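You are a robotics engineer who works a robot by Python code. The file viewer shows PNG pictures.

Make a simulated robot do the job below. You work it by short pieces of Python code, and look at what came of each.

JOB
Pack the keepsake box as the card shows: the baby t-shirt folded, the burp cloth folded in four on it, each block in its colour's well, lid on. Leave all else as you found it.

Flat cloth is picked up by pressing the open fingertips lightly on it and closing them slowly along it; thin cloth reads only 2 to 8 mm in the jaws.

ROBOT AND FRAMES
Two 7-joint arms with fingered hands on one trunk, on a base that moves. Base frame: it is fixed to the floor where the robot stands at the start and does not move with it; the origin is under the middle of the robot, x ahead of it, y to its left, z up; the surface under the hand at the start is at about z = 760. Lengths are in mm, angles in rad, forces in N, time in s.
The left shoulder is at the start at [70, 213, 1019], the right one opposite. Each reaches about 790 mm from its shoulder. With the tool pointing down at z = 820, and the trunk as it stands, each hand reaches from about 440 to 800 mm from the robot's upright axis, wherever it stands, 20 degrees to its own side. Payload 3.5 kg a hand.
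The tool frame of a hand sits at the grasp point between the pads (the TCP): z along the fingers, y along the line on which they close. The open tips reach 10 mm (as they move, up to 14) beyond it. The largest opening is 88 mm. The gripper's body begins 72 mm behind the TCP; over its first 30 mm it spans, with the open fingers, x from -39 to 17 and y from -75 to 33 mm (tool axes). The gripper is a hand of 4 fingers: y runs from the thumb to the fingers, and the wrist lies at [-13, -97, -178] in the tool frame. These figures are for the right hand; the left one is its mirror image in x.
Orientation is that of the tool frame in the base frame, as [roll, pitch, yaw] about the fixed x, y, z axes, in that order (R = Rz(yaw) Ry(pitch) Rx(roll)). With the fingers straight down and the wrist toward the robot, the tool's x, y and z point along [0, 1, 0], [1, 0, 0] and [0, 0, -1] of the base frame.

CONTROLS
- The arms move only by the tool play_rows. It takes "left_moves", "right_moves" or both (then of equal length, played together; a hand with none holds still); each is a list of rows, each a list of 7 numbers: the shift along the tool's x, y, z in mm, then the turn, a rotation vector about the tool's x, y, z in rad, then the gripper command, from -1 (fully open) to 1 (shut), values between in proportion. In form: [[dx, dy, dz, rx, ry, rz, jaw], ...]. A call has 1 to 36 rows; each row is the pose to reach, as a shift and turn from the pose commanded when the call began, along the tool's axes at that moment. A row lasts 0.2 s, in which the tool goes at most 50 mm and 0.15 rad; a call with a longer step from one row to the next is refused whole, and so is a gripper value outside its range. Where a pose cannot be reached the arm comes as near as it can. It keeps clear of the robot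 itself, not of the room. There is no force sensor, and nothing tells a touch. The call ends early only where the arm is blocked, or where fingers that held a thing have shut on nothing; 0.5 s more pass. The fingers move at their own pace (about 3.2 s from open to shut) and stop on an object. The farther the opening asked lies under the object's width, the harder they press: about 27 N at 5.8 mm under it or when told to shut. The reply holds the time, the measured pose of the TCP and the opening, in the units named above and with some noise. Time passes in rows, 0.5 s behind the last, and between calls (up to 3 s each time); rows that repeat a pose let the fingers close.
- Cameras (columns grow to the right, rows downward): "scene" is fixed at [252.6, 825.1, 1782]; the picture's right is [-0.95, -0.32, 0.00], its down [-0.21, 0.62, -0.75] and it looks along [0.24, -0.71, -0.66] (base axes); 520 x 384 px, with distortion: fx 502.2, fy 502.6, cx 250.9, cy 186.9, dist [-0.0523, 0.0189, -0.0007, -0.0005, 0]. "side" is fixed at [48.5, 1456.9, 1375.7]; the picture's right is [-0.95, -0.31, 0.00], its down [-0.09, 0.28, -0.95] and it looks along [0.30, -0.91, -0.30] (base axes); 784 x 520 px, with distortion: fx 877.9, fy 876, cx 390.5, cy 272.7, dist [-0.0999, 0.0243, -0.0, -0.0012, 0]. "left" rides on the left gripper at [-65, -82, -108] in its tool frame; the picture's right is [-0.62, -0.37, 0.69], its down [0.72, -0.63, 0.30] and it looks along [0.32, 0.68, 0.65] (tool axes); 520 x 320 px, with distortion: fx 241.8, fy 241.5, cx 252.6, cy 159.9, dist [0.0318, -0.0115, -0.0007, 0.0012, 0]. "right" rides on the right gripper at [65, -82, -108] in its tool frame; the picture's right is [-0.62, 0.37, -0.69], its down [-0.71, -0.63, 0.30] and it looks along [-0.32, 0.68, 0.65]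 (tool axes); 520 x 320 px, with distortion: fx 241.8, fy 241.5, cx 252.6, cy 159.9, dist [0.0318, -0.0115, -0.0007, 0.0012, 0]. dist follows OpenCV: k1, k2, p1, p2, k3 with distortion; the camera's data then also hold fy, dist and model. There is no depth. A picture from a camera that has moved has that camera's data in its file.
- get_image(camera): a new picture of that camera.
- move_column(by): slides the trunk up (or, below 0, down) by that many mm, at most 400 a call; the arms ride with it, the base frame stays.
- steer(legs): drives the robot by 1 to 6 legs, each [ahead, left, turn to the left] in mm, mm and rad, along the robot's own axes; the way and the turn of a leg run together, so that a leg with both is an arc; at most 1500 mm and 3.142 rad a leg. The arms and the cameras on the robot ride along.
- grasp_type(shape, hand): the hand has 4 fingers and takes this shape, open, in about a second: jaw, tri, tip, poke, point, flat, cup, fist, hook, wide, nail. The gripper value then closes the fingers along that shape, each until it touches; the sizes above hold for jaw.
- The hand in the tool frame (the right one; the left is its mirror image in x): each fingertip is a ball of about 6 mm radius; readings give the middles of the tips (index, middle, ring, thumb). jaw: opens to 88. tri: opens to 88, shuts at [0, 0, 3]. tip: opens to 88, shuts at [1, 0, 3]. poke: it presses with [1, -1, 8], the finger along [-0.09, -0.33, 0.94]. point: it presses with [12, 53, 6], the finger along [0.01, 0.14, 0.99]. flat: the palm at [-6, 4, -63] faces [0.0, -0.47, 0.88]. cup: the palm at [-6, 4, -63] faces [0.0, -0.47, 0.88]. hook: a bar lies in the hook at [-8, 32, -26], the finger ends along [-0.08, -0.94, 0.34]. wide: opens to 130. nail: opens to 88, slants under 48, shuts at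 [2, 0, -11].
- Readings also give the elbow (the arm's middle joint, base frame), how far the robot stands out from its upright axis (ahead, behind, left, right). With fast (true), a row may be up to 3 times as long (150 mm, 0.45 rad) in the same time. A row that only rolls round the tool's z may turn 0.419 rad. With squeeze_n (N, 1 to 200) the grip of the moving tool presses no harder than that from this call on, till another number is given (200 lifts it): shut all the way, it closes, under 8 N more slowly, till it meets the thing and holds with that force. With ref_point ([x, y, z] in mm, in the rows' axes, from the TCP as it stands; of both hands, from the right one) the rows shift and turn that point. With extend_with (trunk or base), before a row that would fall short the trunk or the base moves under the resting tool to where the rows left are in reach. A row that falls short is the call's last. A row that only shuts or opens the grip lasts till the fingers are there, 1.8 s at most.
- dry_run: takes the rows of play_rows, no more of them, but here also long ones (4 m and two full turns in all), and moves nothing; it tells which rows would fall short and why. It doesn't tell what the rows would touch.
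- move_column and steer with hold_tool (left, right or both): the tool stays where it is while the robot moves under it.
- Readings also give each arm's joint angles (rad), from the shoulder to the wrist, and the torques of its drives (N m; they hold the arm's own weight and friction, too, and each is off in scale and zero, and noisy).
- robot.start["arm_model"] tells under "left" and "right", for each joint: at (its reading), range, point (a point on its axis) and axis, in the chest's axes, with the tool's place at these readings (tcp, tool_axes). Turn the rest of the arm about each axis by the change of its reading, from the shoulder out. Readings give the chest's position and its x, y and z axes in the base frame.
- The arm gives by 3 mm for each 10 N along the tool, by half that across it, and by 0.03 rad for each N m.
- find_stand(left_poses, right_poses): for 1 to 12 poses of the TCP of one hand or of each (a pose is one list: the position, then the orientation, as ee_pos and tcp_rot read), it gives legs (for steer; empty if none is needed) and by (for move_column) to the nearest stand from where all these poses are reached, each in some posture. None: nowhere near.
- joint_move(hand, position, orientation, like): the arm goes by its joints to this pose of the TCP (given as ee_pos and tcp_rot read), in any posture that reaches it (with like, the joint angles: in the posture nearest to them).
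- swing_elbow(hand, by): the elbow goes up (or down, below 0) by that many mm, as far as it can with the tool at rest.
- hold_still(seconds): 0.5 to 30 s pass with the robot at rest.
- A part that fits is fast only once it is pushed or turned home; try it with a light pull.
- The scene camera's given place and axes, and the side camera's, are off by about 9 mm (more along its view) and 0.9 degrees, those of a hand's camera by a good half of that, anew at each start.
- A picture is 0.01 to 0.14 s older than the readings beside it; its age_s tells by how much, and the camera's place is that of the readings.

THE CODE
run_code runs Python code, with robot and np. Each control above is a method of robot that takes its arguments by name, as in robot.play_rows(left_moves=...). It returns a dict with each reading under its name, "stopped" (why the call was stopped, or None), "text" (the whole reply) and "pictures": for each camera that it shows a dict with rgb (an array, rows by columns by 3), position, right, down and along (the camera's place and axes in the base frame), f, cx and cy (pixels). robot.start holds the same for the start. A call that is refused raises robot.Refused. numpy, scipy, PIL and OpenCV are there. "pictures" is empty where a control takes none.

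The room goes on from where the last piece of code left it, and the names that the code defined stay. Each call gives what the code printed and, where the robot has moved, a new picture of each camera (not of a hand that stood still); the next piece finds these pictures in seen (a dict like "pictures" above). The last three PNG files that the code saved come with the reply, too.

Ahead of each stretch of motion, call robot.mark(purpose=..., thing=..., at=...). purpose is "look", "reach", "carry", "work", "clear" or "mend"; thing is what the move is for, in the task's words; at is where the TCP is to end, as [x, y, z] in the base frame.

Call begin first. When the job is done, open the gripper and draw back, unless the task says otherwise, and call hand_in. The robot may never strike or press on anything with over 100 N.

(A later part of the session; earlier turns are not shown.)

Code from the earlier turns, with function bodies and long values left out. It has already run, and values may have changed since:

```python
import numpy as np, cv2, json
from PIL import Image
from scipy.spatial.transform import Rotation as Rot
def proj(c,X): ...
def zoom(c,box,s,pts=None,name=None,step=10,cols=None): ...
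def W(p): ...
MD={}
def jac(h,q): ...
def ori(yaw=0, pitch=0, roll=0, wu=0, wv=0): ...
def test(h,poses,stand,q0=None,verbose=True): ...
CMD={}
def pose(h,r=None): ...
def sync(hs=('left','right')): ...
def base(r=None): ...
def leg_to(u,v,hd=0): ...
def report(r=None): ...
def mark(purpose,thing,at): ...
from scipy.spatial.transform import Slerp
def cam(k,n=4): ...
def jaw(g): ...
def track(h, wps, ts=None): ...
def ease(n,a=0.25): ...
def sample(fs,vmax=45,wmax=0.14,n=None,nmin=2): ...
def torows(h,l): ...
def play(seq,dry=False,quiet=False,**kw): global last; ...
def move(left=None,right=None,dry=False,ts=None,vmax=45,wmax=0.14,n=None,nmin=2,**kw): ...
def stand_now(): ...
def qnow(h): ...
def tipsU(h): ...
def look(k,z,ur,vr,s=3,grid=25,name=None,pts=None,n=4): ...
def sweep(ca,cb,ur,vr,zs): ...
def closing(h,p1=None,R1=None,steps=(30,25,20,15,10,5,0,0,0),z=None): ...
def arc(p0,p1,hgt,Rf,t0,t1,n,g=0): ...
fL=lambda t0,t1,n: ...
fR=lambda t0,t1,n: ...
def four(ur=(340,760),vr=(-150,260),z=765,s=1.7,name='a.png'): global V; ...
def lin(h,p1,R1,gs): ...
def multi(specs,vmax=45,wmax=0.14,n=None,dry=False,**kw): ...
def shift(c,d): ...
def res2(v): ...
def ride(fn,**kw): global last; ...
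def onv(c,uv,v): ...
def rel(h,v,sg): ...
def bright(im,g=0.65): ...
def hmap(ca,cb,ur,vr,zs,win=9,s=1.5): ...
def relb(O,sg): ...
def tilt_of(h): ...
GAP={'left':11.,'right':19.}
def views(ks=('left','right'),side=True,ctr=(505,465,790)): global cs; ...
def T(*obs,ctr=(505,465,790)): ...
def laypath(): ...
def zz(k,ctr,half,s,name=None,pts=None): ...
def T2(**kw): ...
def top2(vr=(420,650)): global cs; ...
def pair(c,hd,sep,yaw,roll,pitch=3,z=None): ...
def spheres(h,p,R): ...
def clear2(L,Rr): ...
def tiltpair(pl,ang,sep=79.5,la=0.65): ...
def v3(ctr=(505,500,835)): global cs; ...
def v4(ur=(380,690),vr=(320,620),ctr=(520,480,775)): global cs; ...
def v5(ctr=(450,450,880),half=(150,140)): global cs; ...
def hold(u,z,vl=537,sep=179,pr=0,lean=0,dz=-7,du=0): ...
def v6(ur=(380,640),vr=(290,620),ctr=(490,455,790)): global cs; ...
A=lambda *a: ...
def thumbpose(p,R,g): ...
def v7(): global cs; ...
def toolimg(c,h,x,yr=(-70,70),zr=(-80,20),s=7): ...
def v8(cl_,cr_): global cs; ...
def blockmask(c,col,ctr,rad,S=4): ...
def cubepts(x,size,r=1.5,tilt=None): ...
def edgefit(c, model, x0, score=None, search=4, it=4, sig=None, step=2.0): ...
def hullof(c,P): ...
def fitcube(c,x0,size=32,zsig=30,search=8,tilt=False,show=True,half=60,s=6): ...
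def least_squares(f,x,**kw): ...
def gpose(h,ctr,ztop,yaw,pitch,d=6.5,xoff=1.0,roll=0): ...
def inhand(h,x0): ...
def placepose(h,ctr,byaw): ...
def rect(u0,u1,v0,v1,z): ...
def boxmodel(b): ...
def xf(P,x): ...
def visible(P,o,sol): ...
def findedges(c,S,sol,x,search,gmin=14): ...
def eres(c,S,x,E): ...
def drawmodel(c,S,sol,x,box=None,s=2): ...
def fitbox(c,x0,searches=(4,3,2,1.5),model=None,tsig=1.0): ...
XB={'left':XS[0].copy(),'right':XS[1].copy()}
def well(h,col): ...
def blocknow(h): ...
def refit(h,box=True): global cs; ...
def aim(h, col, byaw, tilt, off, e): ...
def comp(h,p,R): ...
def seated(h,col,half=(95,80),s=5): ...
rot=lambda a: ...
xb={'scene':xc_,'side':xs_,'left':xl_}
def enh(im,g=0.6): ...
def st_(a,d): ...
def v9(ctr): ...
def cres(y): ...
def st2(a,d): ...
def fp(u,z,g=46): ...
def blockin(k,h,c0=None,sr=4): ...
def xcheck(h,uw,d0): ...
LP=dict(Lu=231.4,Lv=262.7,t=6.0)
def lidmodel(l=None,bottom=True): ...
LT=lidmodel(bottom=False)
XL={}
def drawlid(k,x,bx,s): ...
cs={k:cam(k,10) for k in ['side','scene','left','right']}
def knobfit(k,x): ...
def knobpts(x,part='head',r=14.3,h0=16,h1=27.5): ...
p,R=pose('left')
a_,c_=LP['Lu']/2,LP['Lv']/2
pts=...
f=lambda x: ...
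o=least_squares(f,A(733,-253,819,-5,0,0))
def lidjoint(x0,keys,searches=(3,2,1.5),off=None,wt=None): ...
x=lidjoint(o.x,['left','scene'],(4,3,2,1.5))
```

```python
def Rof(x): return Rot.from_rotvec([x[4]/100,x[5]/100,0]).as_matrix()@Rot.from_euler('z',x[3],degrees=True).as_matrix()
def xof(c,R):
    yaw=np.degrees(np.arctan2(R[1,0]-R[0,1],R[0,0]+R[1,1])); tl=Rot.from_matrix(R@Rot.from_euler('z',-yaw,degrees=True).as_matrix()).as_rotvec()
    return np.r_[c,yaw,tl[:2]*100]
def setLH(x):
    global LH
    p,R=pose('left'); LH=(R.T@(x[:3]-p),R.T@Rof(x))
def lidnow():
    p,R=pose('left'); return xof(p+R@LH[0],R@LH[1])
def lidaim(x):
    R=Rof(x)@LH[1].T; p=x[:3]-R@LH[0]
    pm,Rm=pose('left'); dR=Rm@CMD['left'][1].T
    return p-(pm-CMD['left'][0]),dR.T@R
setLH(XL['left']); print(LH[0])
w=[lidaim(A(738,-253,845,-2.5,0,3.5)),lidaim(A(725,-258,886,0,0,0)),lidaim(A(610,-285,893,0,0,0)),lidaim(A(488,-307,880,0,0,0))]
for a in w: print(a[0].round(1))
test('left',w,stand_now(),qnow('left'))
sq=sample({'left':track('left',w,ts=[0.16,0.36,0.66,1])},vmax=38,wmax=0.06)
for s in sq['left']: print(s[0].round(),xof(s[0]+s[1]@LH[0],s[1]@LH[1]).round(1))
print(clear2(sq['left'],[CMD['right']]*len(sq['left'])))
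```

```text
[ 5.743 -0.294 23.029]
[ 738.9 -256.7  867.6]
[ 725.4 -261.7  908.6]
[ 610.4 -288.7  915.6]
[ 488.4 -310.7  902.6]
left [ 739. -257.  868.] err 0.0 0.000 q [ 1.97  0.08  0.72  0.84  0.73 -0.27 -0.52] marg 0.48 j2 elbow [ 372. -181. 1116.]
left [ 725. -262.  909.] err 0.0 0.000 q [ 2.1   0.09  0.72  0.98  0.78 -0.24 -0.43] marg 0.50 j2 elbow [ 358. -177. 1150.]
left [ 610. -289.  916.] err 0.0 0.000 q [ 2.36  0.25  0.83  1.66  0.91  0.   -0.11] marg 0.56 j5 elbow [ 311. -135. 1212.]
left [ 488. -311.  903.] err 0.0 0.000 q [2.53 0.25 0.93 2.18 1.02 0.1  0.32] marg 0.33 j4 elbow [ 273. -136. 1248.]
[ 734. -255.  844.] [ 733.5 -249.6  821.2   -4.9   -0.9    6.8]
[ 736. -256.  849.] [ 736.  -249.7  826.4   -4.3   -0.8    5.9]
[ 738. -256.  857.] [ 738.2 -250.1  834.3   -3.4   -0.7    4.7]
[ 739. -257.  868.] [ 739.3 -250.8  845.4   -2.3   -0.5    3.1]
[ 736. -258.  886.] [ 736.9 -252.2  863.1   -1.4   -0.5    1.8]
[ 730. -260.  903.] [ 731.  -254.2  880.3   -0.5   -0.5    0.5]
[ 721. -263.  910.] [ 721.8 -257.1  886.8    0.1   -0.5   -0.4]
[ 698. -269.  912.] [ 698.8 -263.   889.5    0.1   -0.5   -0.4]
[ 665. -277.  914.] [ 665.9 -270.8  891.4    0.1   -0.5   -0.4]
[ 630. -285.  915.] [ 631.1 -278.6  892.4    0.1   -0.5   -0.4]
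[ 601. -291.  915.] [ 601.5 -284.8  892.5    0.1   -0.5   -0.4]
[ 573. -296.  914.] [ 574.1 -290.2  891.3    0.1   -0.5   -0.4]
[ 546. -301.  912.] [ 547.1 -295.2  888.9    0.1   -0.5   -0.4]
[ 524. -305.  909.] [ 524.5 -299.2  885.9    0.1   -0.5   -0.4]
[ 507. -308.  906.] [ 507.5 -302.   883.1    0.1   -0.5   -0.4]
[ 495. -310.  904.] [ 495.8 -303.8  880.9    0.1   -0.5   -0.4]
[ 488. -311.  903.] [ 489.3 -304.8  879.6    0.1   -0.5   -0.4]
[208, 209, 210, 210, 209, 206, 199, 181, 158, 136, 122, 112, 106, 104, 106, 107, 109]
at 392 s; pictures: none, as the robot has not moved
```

```python
mark('carry','lid',w[-1][0]-A(0,0,34))
play(sq)
cs={k:cam(k,10) for k in ['left','right']}; cs.update({k:cam(k,24) for k in ['side','scene']})
x=lidjoint(lidnow(),['left','scene'],(5,3,2,1.5)); XL['left']=x; print(lidnow().round(2))
Image.fromarray(drawlid('left',x,(120,0,520,320),3)).save('a.png')
Image.fromarray(drawlid('right',x,(150,0,450,160),4.5)).save('b.png')
Image.fromarray(drawlid('side',x,(430,190,600,305),8)).save('c.png')
```

```text
rows 17
t 394.9 stopped stopped in row 12 (left hand): the held thing left the tool; the commanded pose is now the measured one base [  28.667 -400.896    0.005] chest z 1018.8
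left [ 575.7 -297.7  915.9] meas-cmd [87.3 13.  13.3] rot 0.005 gap 10.6 
   q [ 2.35  0.34  1.    1.85  1.09  0.1  -0.03] tau [12.5, -0.66, 4.26, -3.46, -0.17, 0.42, -0.07] 
   tips [[-6.0, 12.9, 2.8], [8.3, 11.9, 2.9], [22.8, 12.3, 0.4], [0.2, -12.1, 3.2]]
right [ 463.4 -558.4  889.7] meas-cmd [-1.6 -3.4 -0.3] rot 0.007 gap 52.9 
   q [ 2.5   0.56  0.72  1.92  0.67 -0.7  -1.7 ] tau [11.64, -2.38, 5.1, -3.69, -0.48, -0.02, 0.03] 
   tips [[4.3, 32.7, 2.4], [-9.9, 33.3, 3.4], [-23.4, 34.3, -0.6], [-0.2, -34.8, 1.8]]
t: 394.9
left_ee_pos: [450.7, -465.8, 915.9]
left_tcp_rot: [3.062, -0.007, 1.339]
left_finger_gap: 10.6
left_shape: jaw
left_fingertips: [[-6.0, 12.9, 2.8], [8.3, 11.9, 2.9], [22.8, 12.3, 0.4], [0.2, -12.1, 3.2]]
left_joint angles: [2.347, 0.337, 1.004, 1.85, 1.093, 0.103, -0.026]
left_joint torques: [12.5, -0.66, 4.26, -3.46, -0.17, 0.42, -0.07]
left_elbow: [262.2, -207.9, 1209.0]
right_ee_pos: [261.1, -677.0, 889.7]
right_tcp_rot: [-2.822, 0.002, 2.8]
right_finger_gap: 52.9
right_shape: jaw
right_fingertips: [[4.3, 32.7, 2.4], [-9.9, 33.3, 3.4], [-23.4, 34.3, -0.6], [-0.2, -34.8, 1.8]]
right_joint angles: [2.498, 0.557, 0.723, 1.915, 0.668, -0.698, -1.696]
right_joint torques: [11.64, -2.38, 5.1, -3.69, -0.48, -0.02, 0.03]
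right_elbow: [18.9, -800.9, 1214.1]
left joints allow a turn about the tool's z of: [4.189, -1.047]
trunk travel left (down, up): [-582.0, 258.0]
robot x, y, heading: [-100.7, -389.1, -0.32]
stands out: [590.0, 260.0, 360.0, 430.0]
chest position: [-97.4, -389.9, 1018.8]
chest axes: [[0.9475, -0.3196, -0.0025], [0.3196, 0.9475, 0.0005], [0.0022, -0.0013, 1.0]]
stopped in row 12 (left hand): the held thing left the tool; the commanded pose is now the measured one
lid [ 578.44 -291.4   889.04   -0.29   -3.73   -1.51] {'left': (26, np.float64(0.69)), 'scene': (60, np.float64(0.5))}
[ 576.71 -291.69  892.96    0.06   -0.2    -0.73]
at 395 s; pictures: scene, left, side, a.png, b.png, c.png
```

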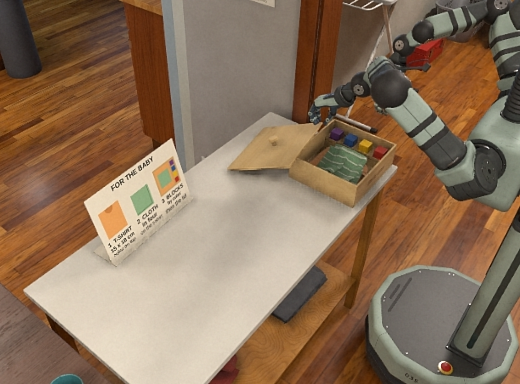

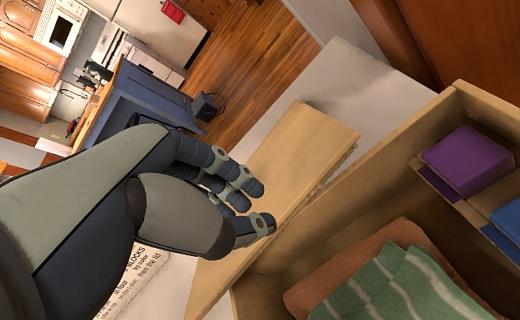

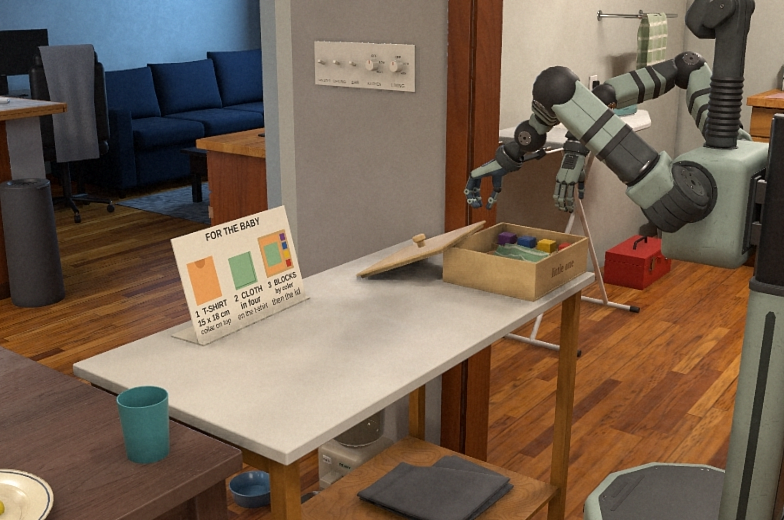

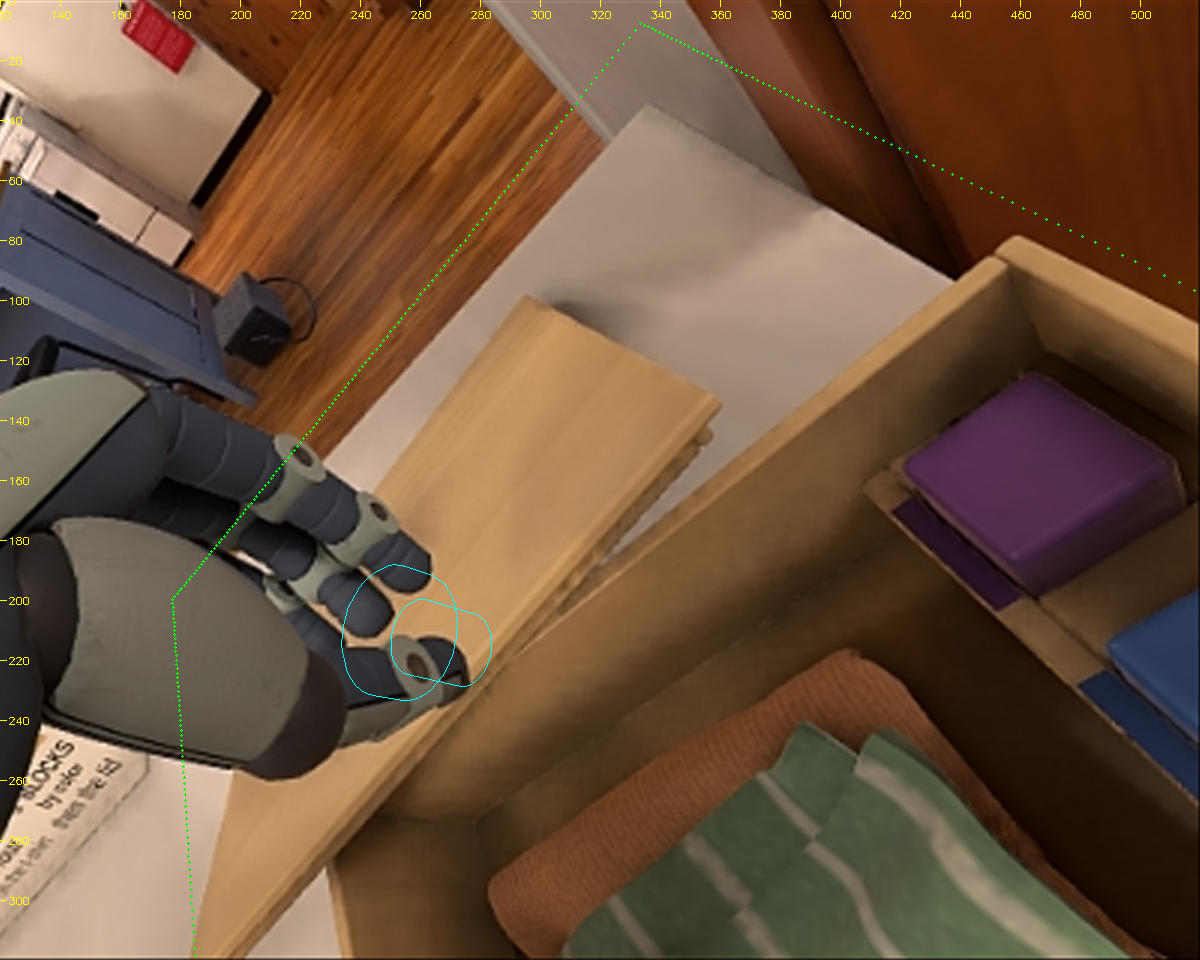

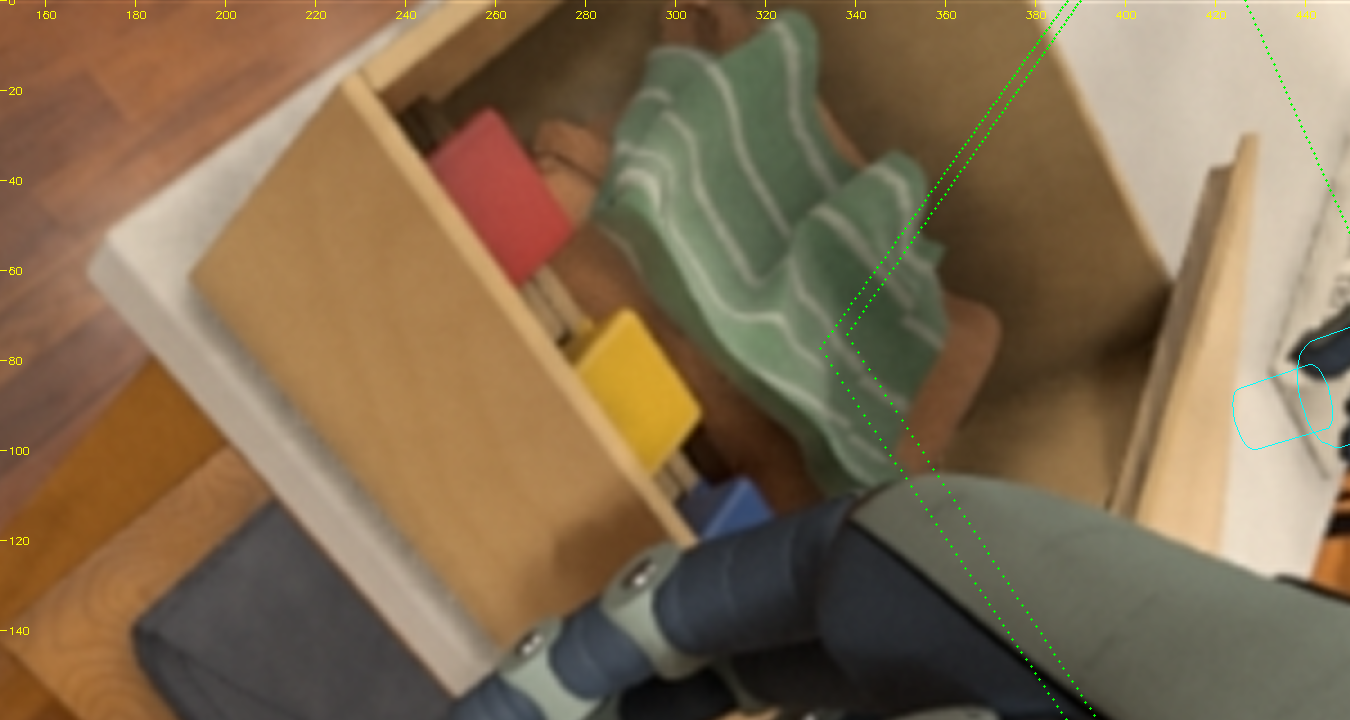

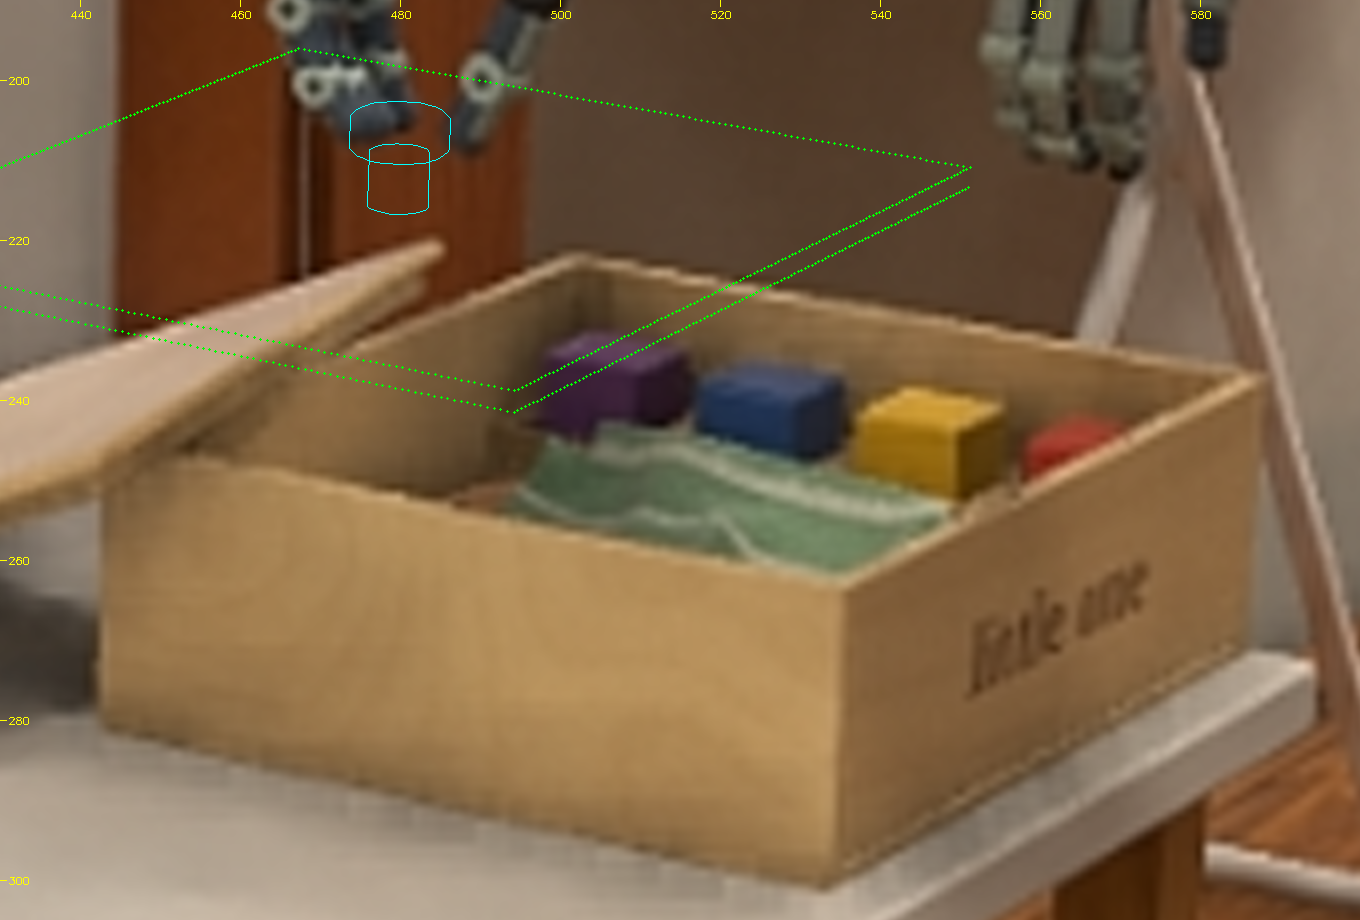

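```python
CMD['left']=pose('left'); GAP['left']=12
Image.fromarray(zoom(cs['scene'],(215,105,335,185),11,step=10)).save('a.png')
Image.fromarray(zoom(cs['side'],(345,210,495,295),9,step=10)).save('b.png')
Image.fromarray(zoom(cs['left'],(170,80,380,320),4.5,step=20)).save('c.png')
```

```text
at 395 s; pictures: a.png, b.png, c.png
```

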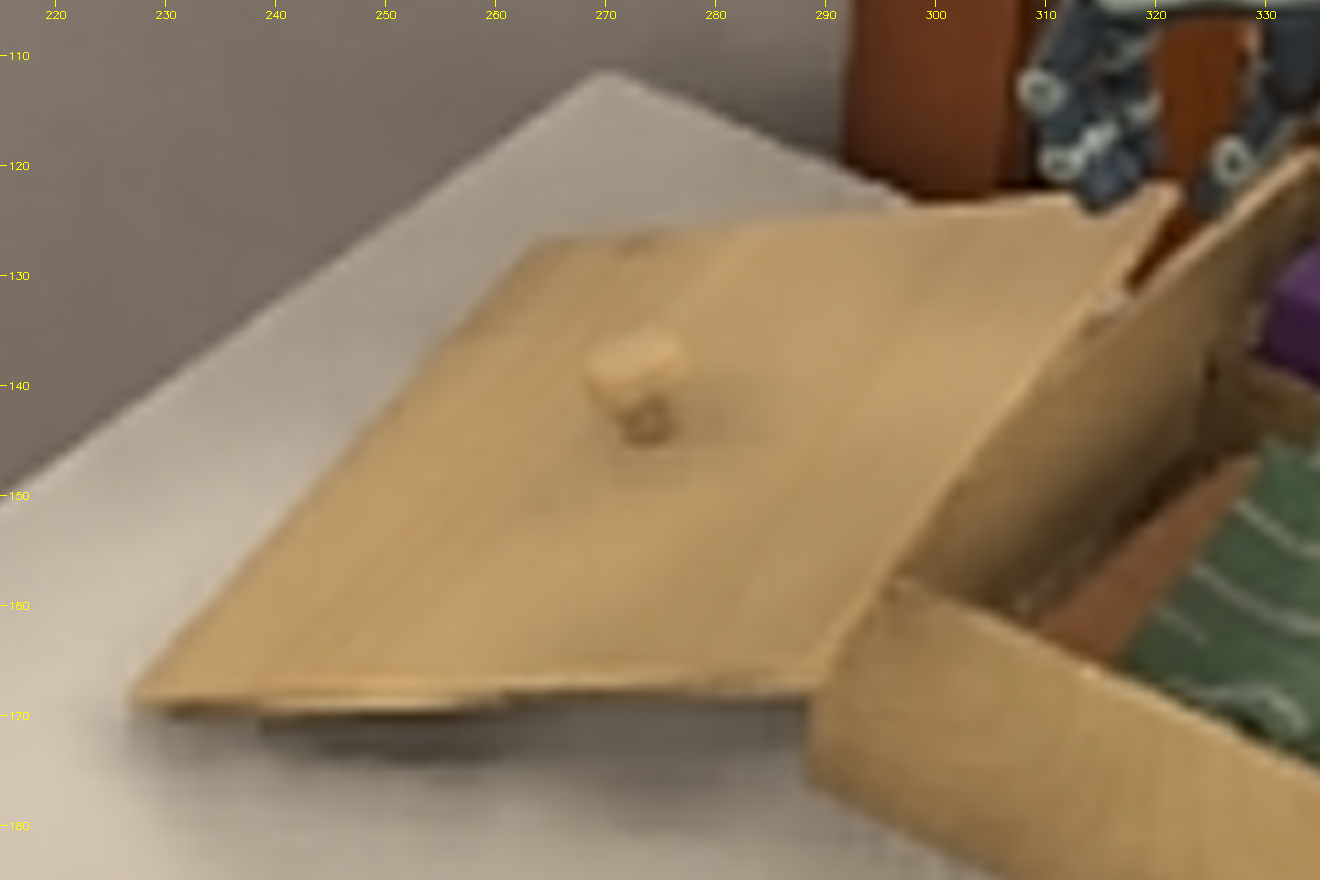

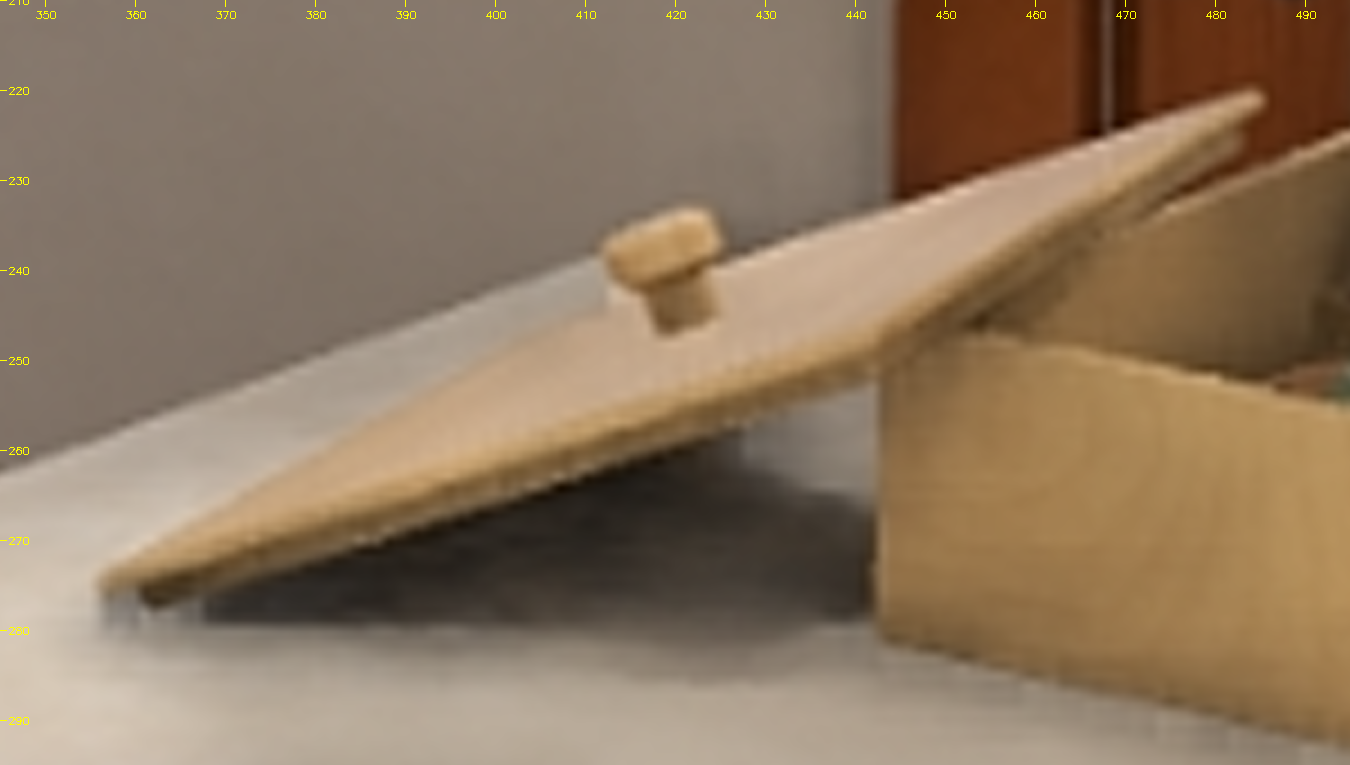

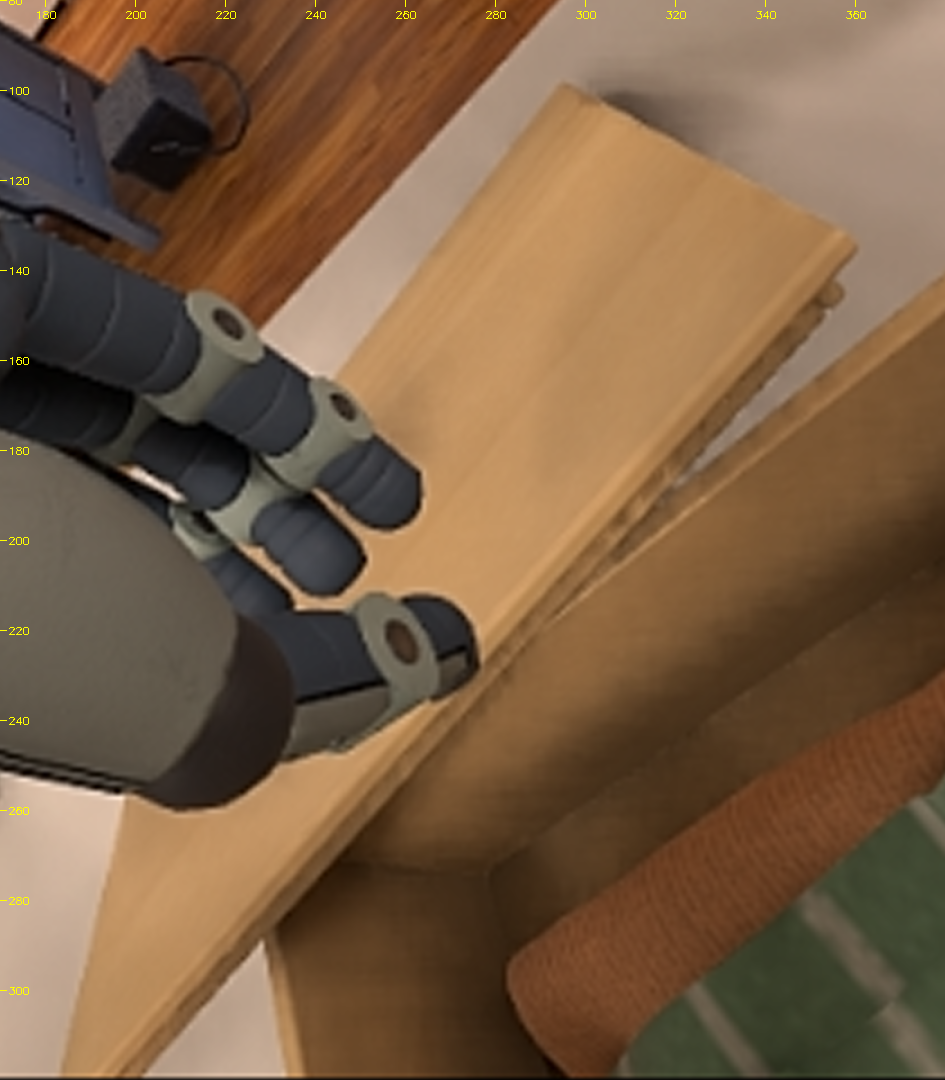

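```python
pts=[('left',(a_,-c_,0),(295.3,98.5)),('left',(-a_,-c_,0),(358.5,131.5)),('side',(a_,c_,0),(355.5,273.7)),('side',(-a_,c_,0),(442,246.3)),('side',(-a_,-c_,0),(484.7,219.5)),
 ('scene',(a_,c_,0),(226.3,167.7)),('scene',(-a_,c_,0),(290.2,165.8)),('scene',(a_,-c_,0),(263.4,127)),('scene',(-a_,-c_,0),(322,121.8)),('side',(0,0,22),(418.7,237.7))]
o=least_squares(f,A(690,-210,810,10,0,40)); print(o.x.round(2),f(o.x).round(1))
xl=o.x; print(xf(A((a_,c_,0),(a_,-c_,0),(-a_,c_,0),(-a_,-c_,0),(0,0,27.5)),xl).round(1))
XBl=fitbox(cs['left'],XB['left'],(4,3,2),tsig=0.25); fitbox(cs['scene'],xb['scene'],(2,1.5),tsig=0.25); fitbox(cs['right'],XB['right'],(4,3,2),tsig=0.25)
Image.fromarray(drawlid('left',xl,(170,80,380,320),4.5)).save('a.png')
Image.fromarray(drawlid('side',xl,(345,210,495,295),9)).save('b.png')
Image.fromarray(drawlid('right',xl,(360,0,500,140),7)).save('c.png')
```

```text
[ 690.43 -222.37  812.76   10.22   -6.85   41.2 ] [-0.5 -0.2  0.3  0.  -0.1  0.5  0.1 -0.4  0.4  0.1  0.1  0.6 -1.1 -0.1 -0.1  0.2  0.1 -0.2 -0.  -0.4]
[[ 771.3  -74.2  766.6]
 [ 817.6 -332.8  765.1]
 [ 563.2 -112.   860.4]
 [ 609.5 -370.6  859. ]
 [ 701.4 -220.5  837.9]]
box [ 487.6  -306.29  841.02    0.13    0.06    0.02] 193 inl 0.62
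box [ 487.46 -307.92  841.2    -0.03    0.05    0.37] 702 inl 0.65
box [ 486.75 -319.89  849.54   -0.29   -3.46    0.04] 238 inl 0.59
at 395 s; pictures: a.png, b.png, c.png
```

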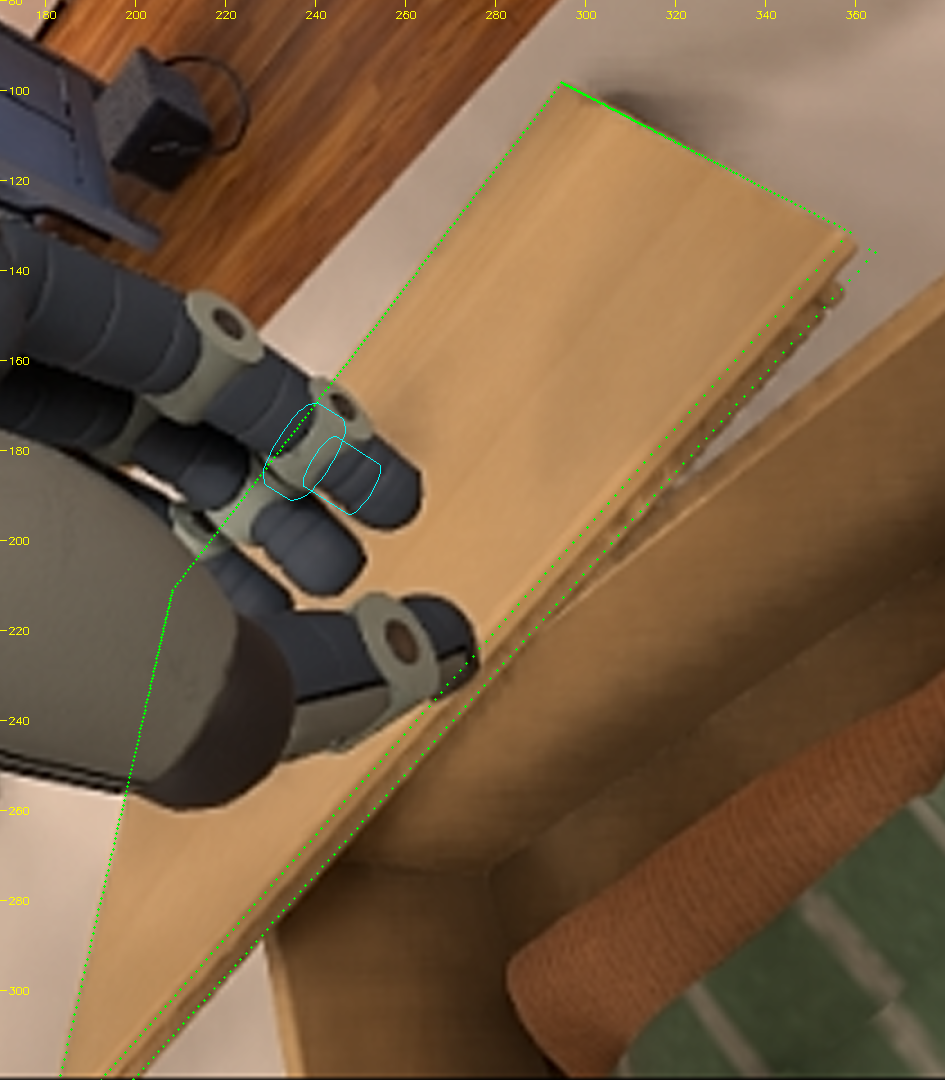

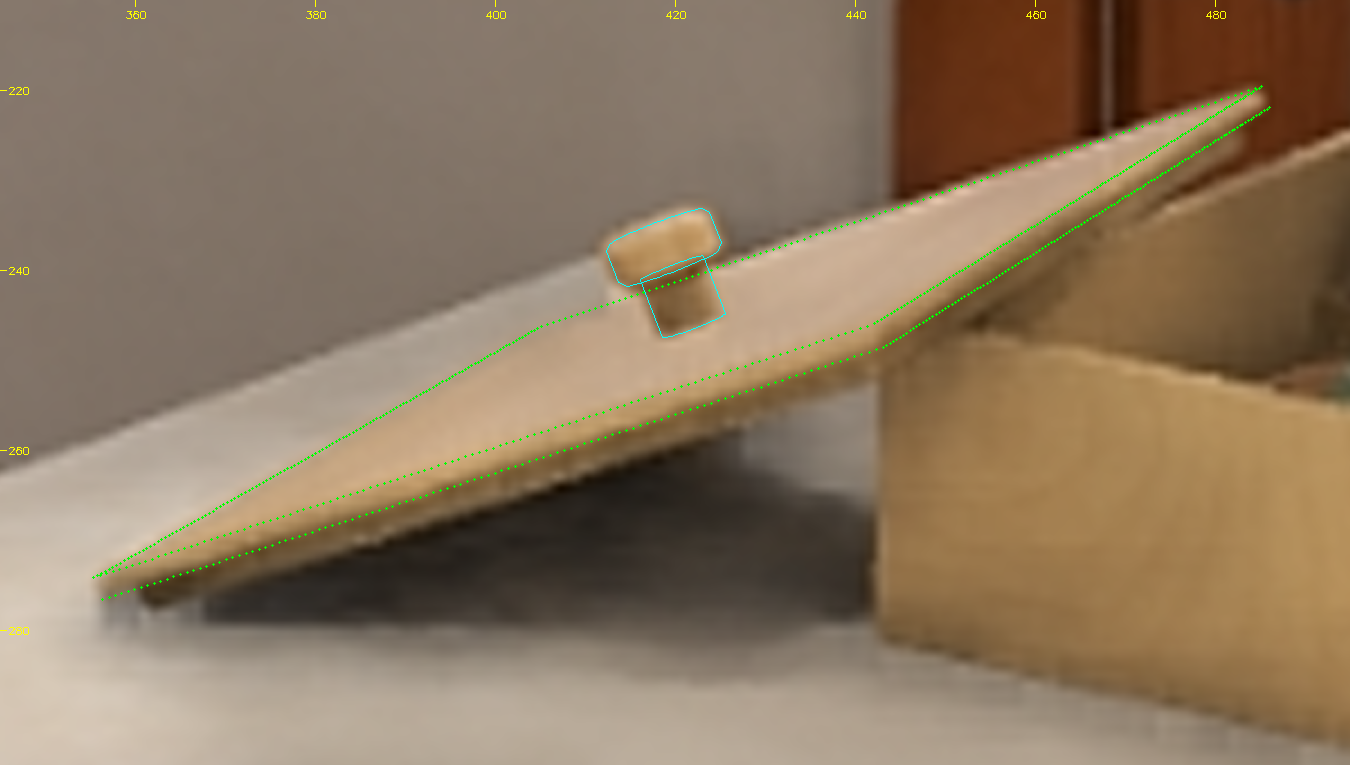

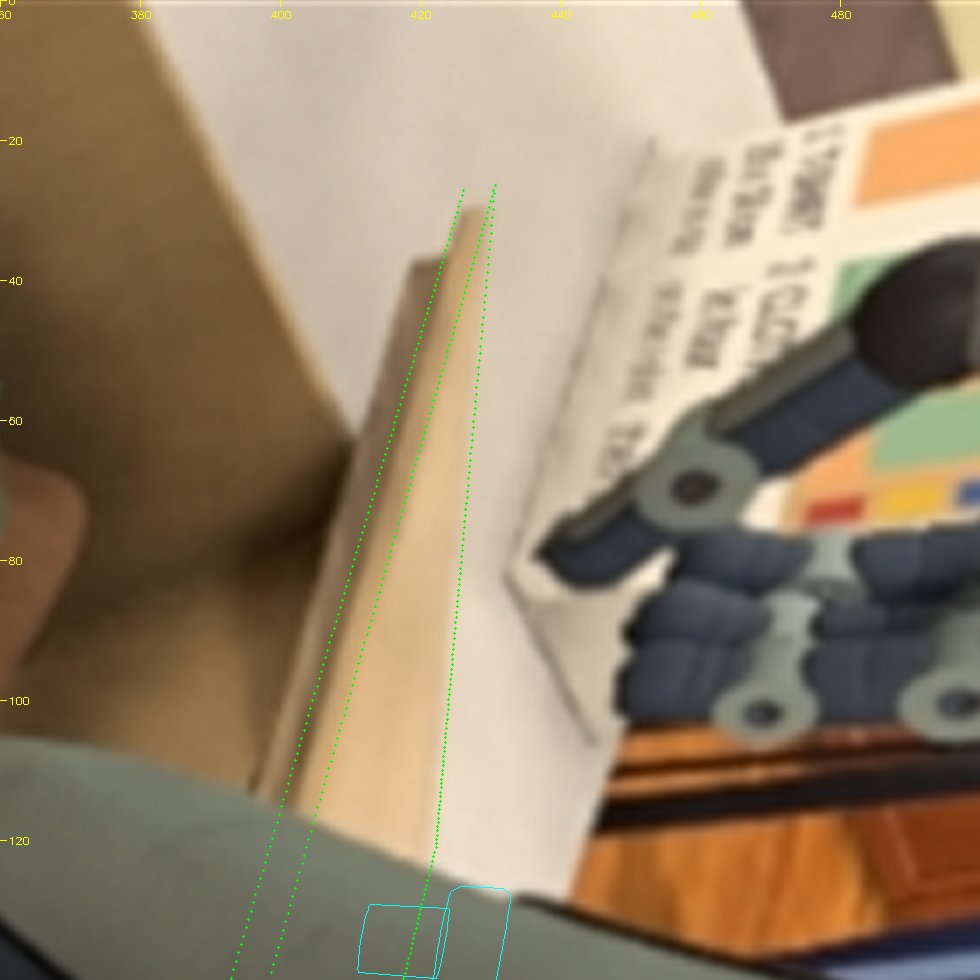

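```python
Rl=Rof(xl)
def stemgrip(x,yaw=0,h=7.0,up=0):
    Rl=Rof(x); R=Rl@ori(yaw,0); return x[:3]+Rl[:,2]*(h+up)-R@A(1.8,0.3,2.9),R
for bu,bv in ((28.7,-401),(50,-401),(70,-390),(70,-360)):
    for yaw in (-30,-15,0):
        st=(bu,bv,0,1019)
        print(bu,bv,yaw,'grip %.2f'%test('left',[stemgrip(xl,yaw,7,45),stemgrip(xl,yaw)],st,qnow('left'),False),'set %.2f'%test('left',[stemgrip(A(488,-307,846,0,0,0),yaw,7,40),stemgrip(A(488,-307,846,0,0,0),yaw)],st,qnow('left'),False))
test('left',[stemgrip(xl,0,7,45),stemgrip(xl,0)],stand_now(),qnow('left'))
test('left',[stemgrip(xl,-15,7,45),stemgrip(xl,-15)],stand_now(),qnow('left'))
test('left',[stemgrip(xl,-15,7,45),stemgrip(xl,-15)],(60,-401,0,1019),qnow('left'))
print(MD['left']['rg'])
```

```text
28.7 -401 -30 grip -0.14 set 0.34
28.7 -401 -15 grip -0.09 set 0.31
28.7 -401 0 grip -0.08 set 0.32
50 -401 -30 grip 0.41 set 0.25
50 -401 -15 grip 0.43 set 0.23
50 -401 0 grip 0.34 set 0.24
70 -390 -30 grip 0.53 set 0.18
70 -390 -15 grip 0.47 set 0.16
70 -390 0 grip 0.36 set 0.18
70 -360 -30 grip 0.48 set 0.22
70 -360 -15 grip 0.41 set 0.21
70 -360 0 grip 0.30 set 0.24
left [ 712. -221.  863.] err 13.3 0.014 q [ 1.85 -0.06 -0.04  0.41  0.   -1.21  0.22] marg 0.35 j2 elbow [ 383. -201. 1072.]
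left [ 694. -224.  822.] err 0.0 0.000 q [ 1.83 -0.07 -0.04  0.5  -0.   -1.11  0.23] marg 0.34 j2 elbow [ 384. -204. 1066.]
left [ 712. -220.  863.] err 12.5 0.010 q [ 1.67 -0.    0.11  0.06  0.   -1.37 -0.06] marg 0.03 j4 elbow [ 388. -189. 1021.]
left [ 694. -223.  822.] err 0.0 0.000 q [ 1.8   0.02  0.02  0.46 -0.19 -1.1   0.11] marg 0.42 j2 elbow [ 386. -180. 1059.]
left [ 712. -220.  863.] err 0.0 0.000 q [ 1.96  0.05  0.36  0.63  0.52 -1.04 -0.49] marg 0.45 j2 elbow [ 411. -182. 1106.]
left [ 694. -223.  822.] err 0.0 0.000 q [ 1.99  0.12  0.43  0.88  0.51 -0.83 -0.46] marg 0.52 j2 elbow [ 406. -163. 1116.]
[[-1.152  2.967]
 [-0.401  2.566]
 [-2.566  2.566]
 [ 0.035  2.513]
 [-1.466  1.466]
 [-2.007  2.007]
 [-3.002  3.002]]
at 395 s; pictures: none, as the robot has not moved
```

```python
pg,Rg=stemgrip(xl,-8,7,0); ph,_=stemgrip(xl,-8,7,42)
mark('mend','lid',pg)
ride(robot.steer,legs=[leg_to(59,-401,0.29)])
p,R=CMD['left']; Rm_=Slerp([0,1],Rot.from_matrix([R,Rg]))(0.6).as_matrix()
sq=sample({'left':track('left',[(A(675,-250,903),Rm_,44),(ph+A(0.7,2.2,-0.5),Rg,52)])},vmax=36)
# fingertip height over the lid along the way
for s in sq['left']:
    T=s[0]+A((-5,30,3),(23,30,0),(0,-30,3))@s[1].T; print(((T-xl[:3])@Rl[:,2]).round(),end=' ')
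play(sq)
cs={k:cam(k,10) for k in ['left','right']}; cs.update({k:cam(k,24) for k in ['side','scene']})
x=lidjoint(xl,['left'],(5,3,2,1.5)); XL['left']=x
Image.fromarray(drawlid('left',x,(120,0,520,320),3)).save('a.png')
Image.fromarray(drawlid('side',x,(345,190,495,295),9)).save('b.png')
```

```text
t 396.4 stopped None base [  59.878 -400.521    0.001] chest z 1018.8
left [ 605.9 -297.5  915.8] meas-cmd [0. 0. 0.] rot 0.000 gap 10.8 
   q [ 2.35  0.34  1.    1.85  1.09  0.1  -0.03] tau [12.91, -0.1, 4.73, -2.9, -0.16, 0.52, 0.04] 
   tips [[-6.0, 12.9, 2.8], [8.3, 11.9, 2.9], [22.8, 12.3, 0.4], [0.3, -13.1, 3.2]]
right [ 493.6 -558.2  889.5] meas-cmd [-1.6 -3.4 -0.3] rot 0.007 gap 52.9 
   q [ 2.5   0.56  0.72  1.92  0.67 -0.7  -1.7 ] tau [12.29, -1.69, 5.19, -3.05, -0.41, 0.1, 0.07] 
   tips [[4.3, 32.7, 2.4], [-9.9, 33.3, 3.4], [-23.4, 34.3, -0.6], [-0.2, -34.8, 1.8]]
[70. 74. 44.] [75. 79. 55.] [77. 81. 63.] [74. 78. 66.] [58. 61. 56.] [49. 52. 49.] rows 6
t 398.7 stopped None base [  59.783 -400.553    0.001] chest z 1018.8
left [ 712.5 -218.4  859.9] meas-cmd [ 0.7  0.2 -0. ] rot 0.004 gap 52.0 
   q [ 1.9  -0.    0.46  0.49  0.87 -1.01 -0.68] tau [18.17, -0.59, 1.29, -4.28, -0.35, 0.13, -0.08] 
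   tips [[-5.9, 32.0, 4.0], [9.5, 32.4, 2.2], [22.8, 32.1, 0.0], [-0.2, -33.0, 3.3]]
right [ 493.9 -558.2  889.4] meas-cmd [-1.4 -3.4 -0.4] rot 0.007 gap 52.9 
   q [ 2.5   0.56  0.72  1.92  0.67 -0.7  -1.7 ] tau [12.04, -2.46, 5.34, -3.29, -0.44, -0.01, 0.03] 
   tips [[4.3, 32.7, 2.4], [-9.9, 33.3, 3.4], [-23.4, 34.3, -0.6], [-0.2, -34.8, 1.8]]
lid [ 692.99 -224.08  810.56   10.16   -5.91   41.09] {'left': (78, np.float64(0.94))}
at 399 s; pictures: scene, right, left, side, a.png, b.png
```

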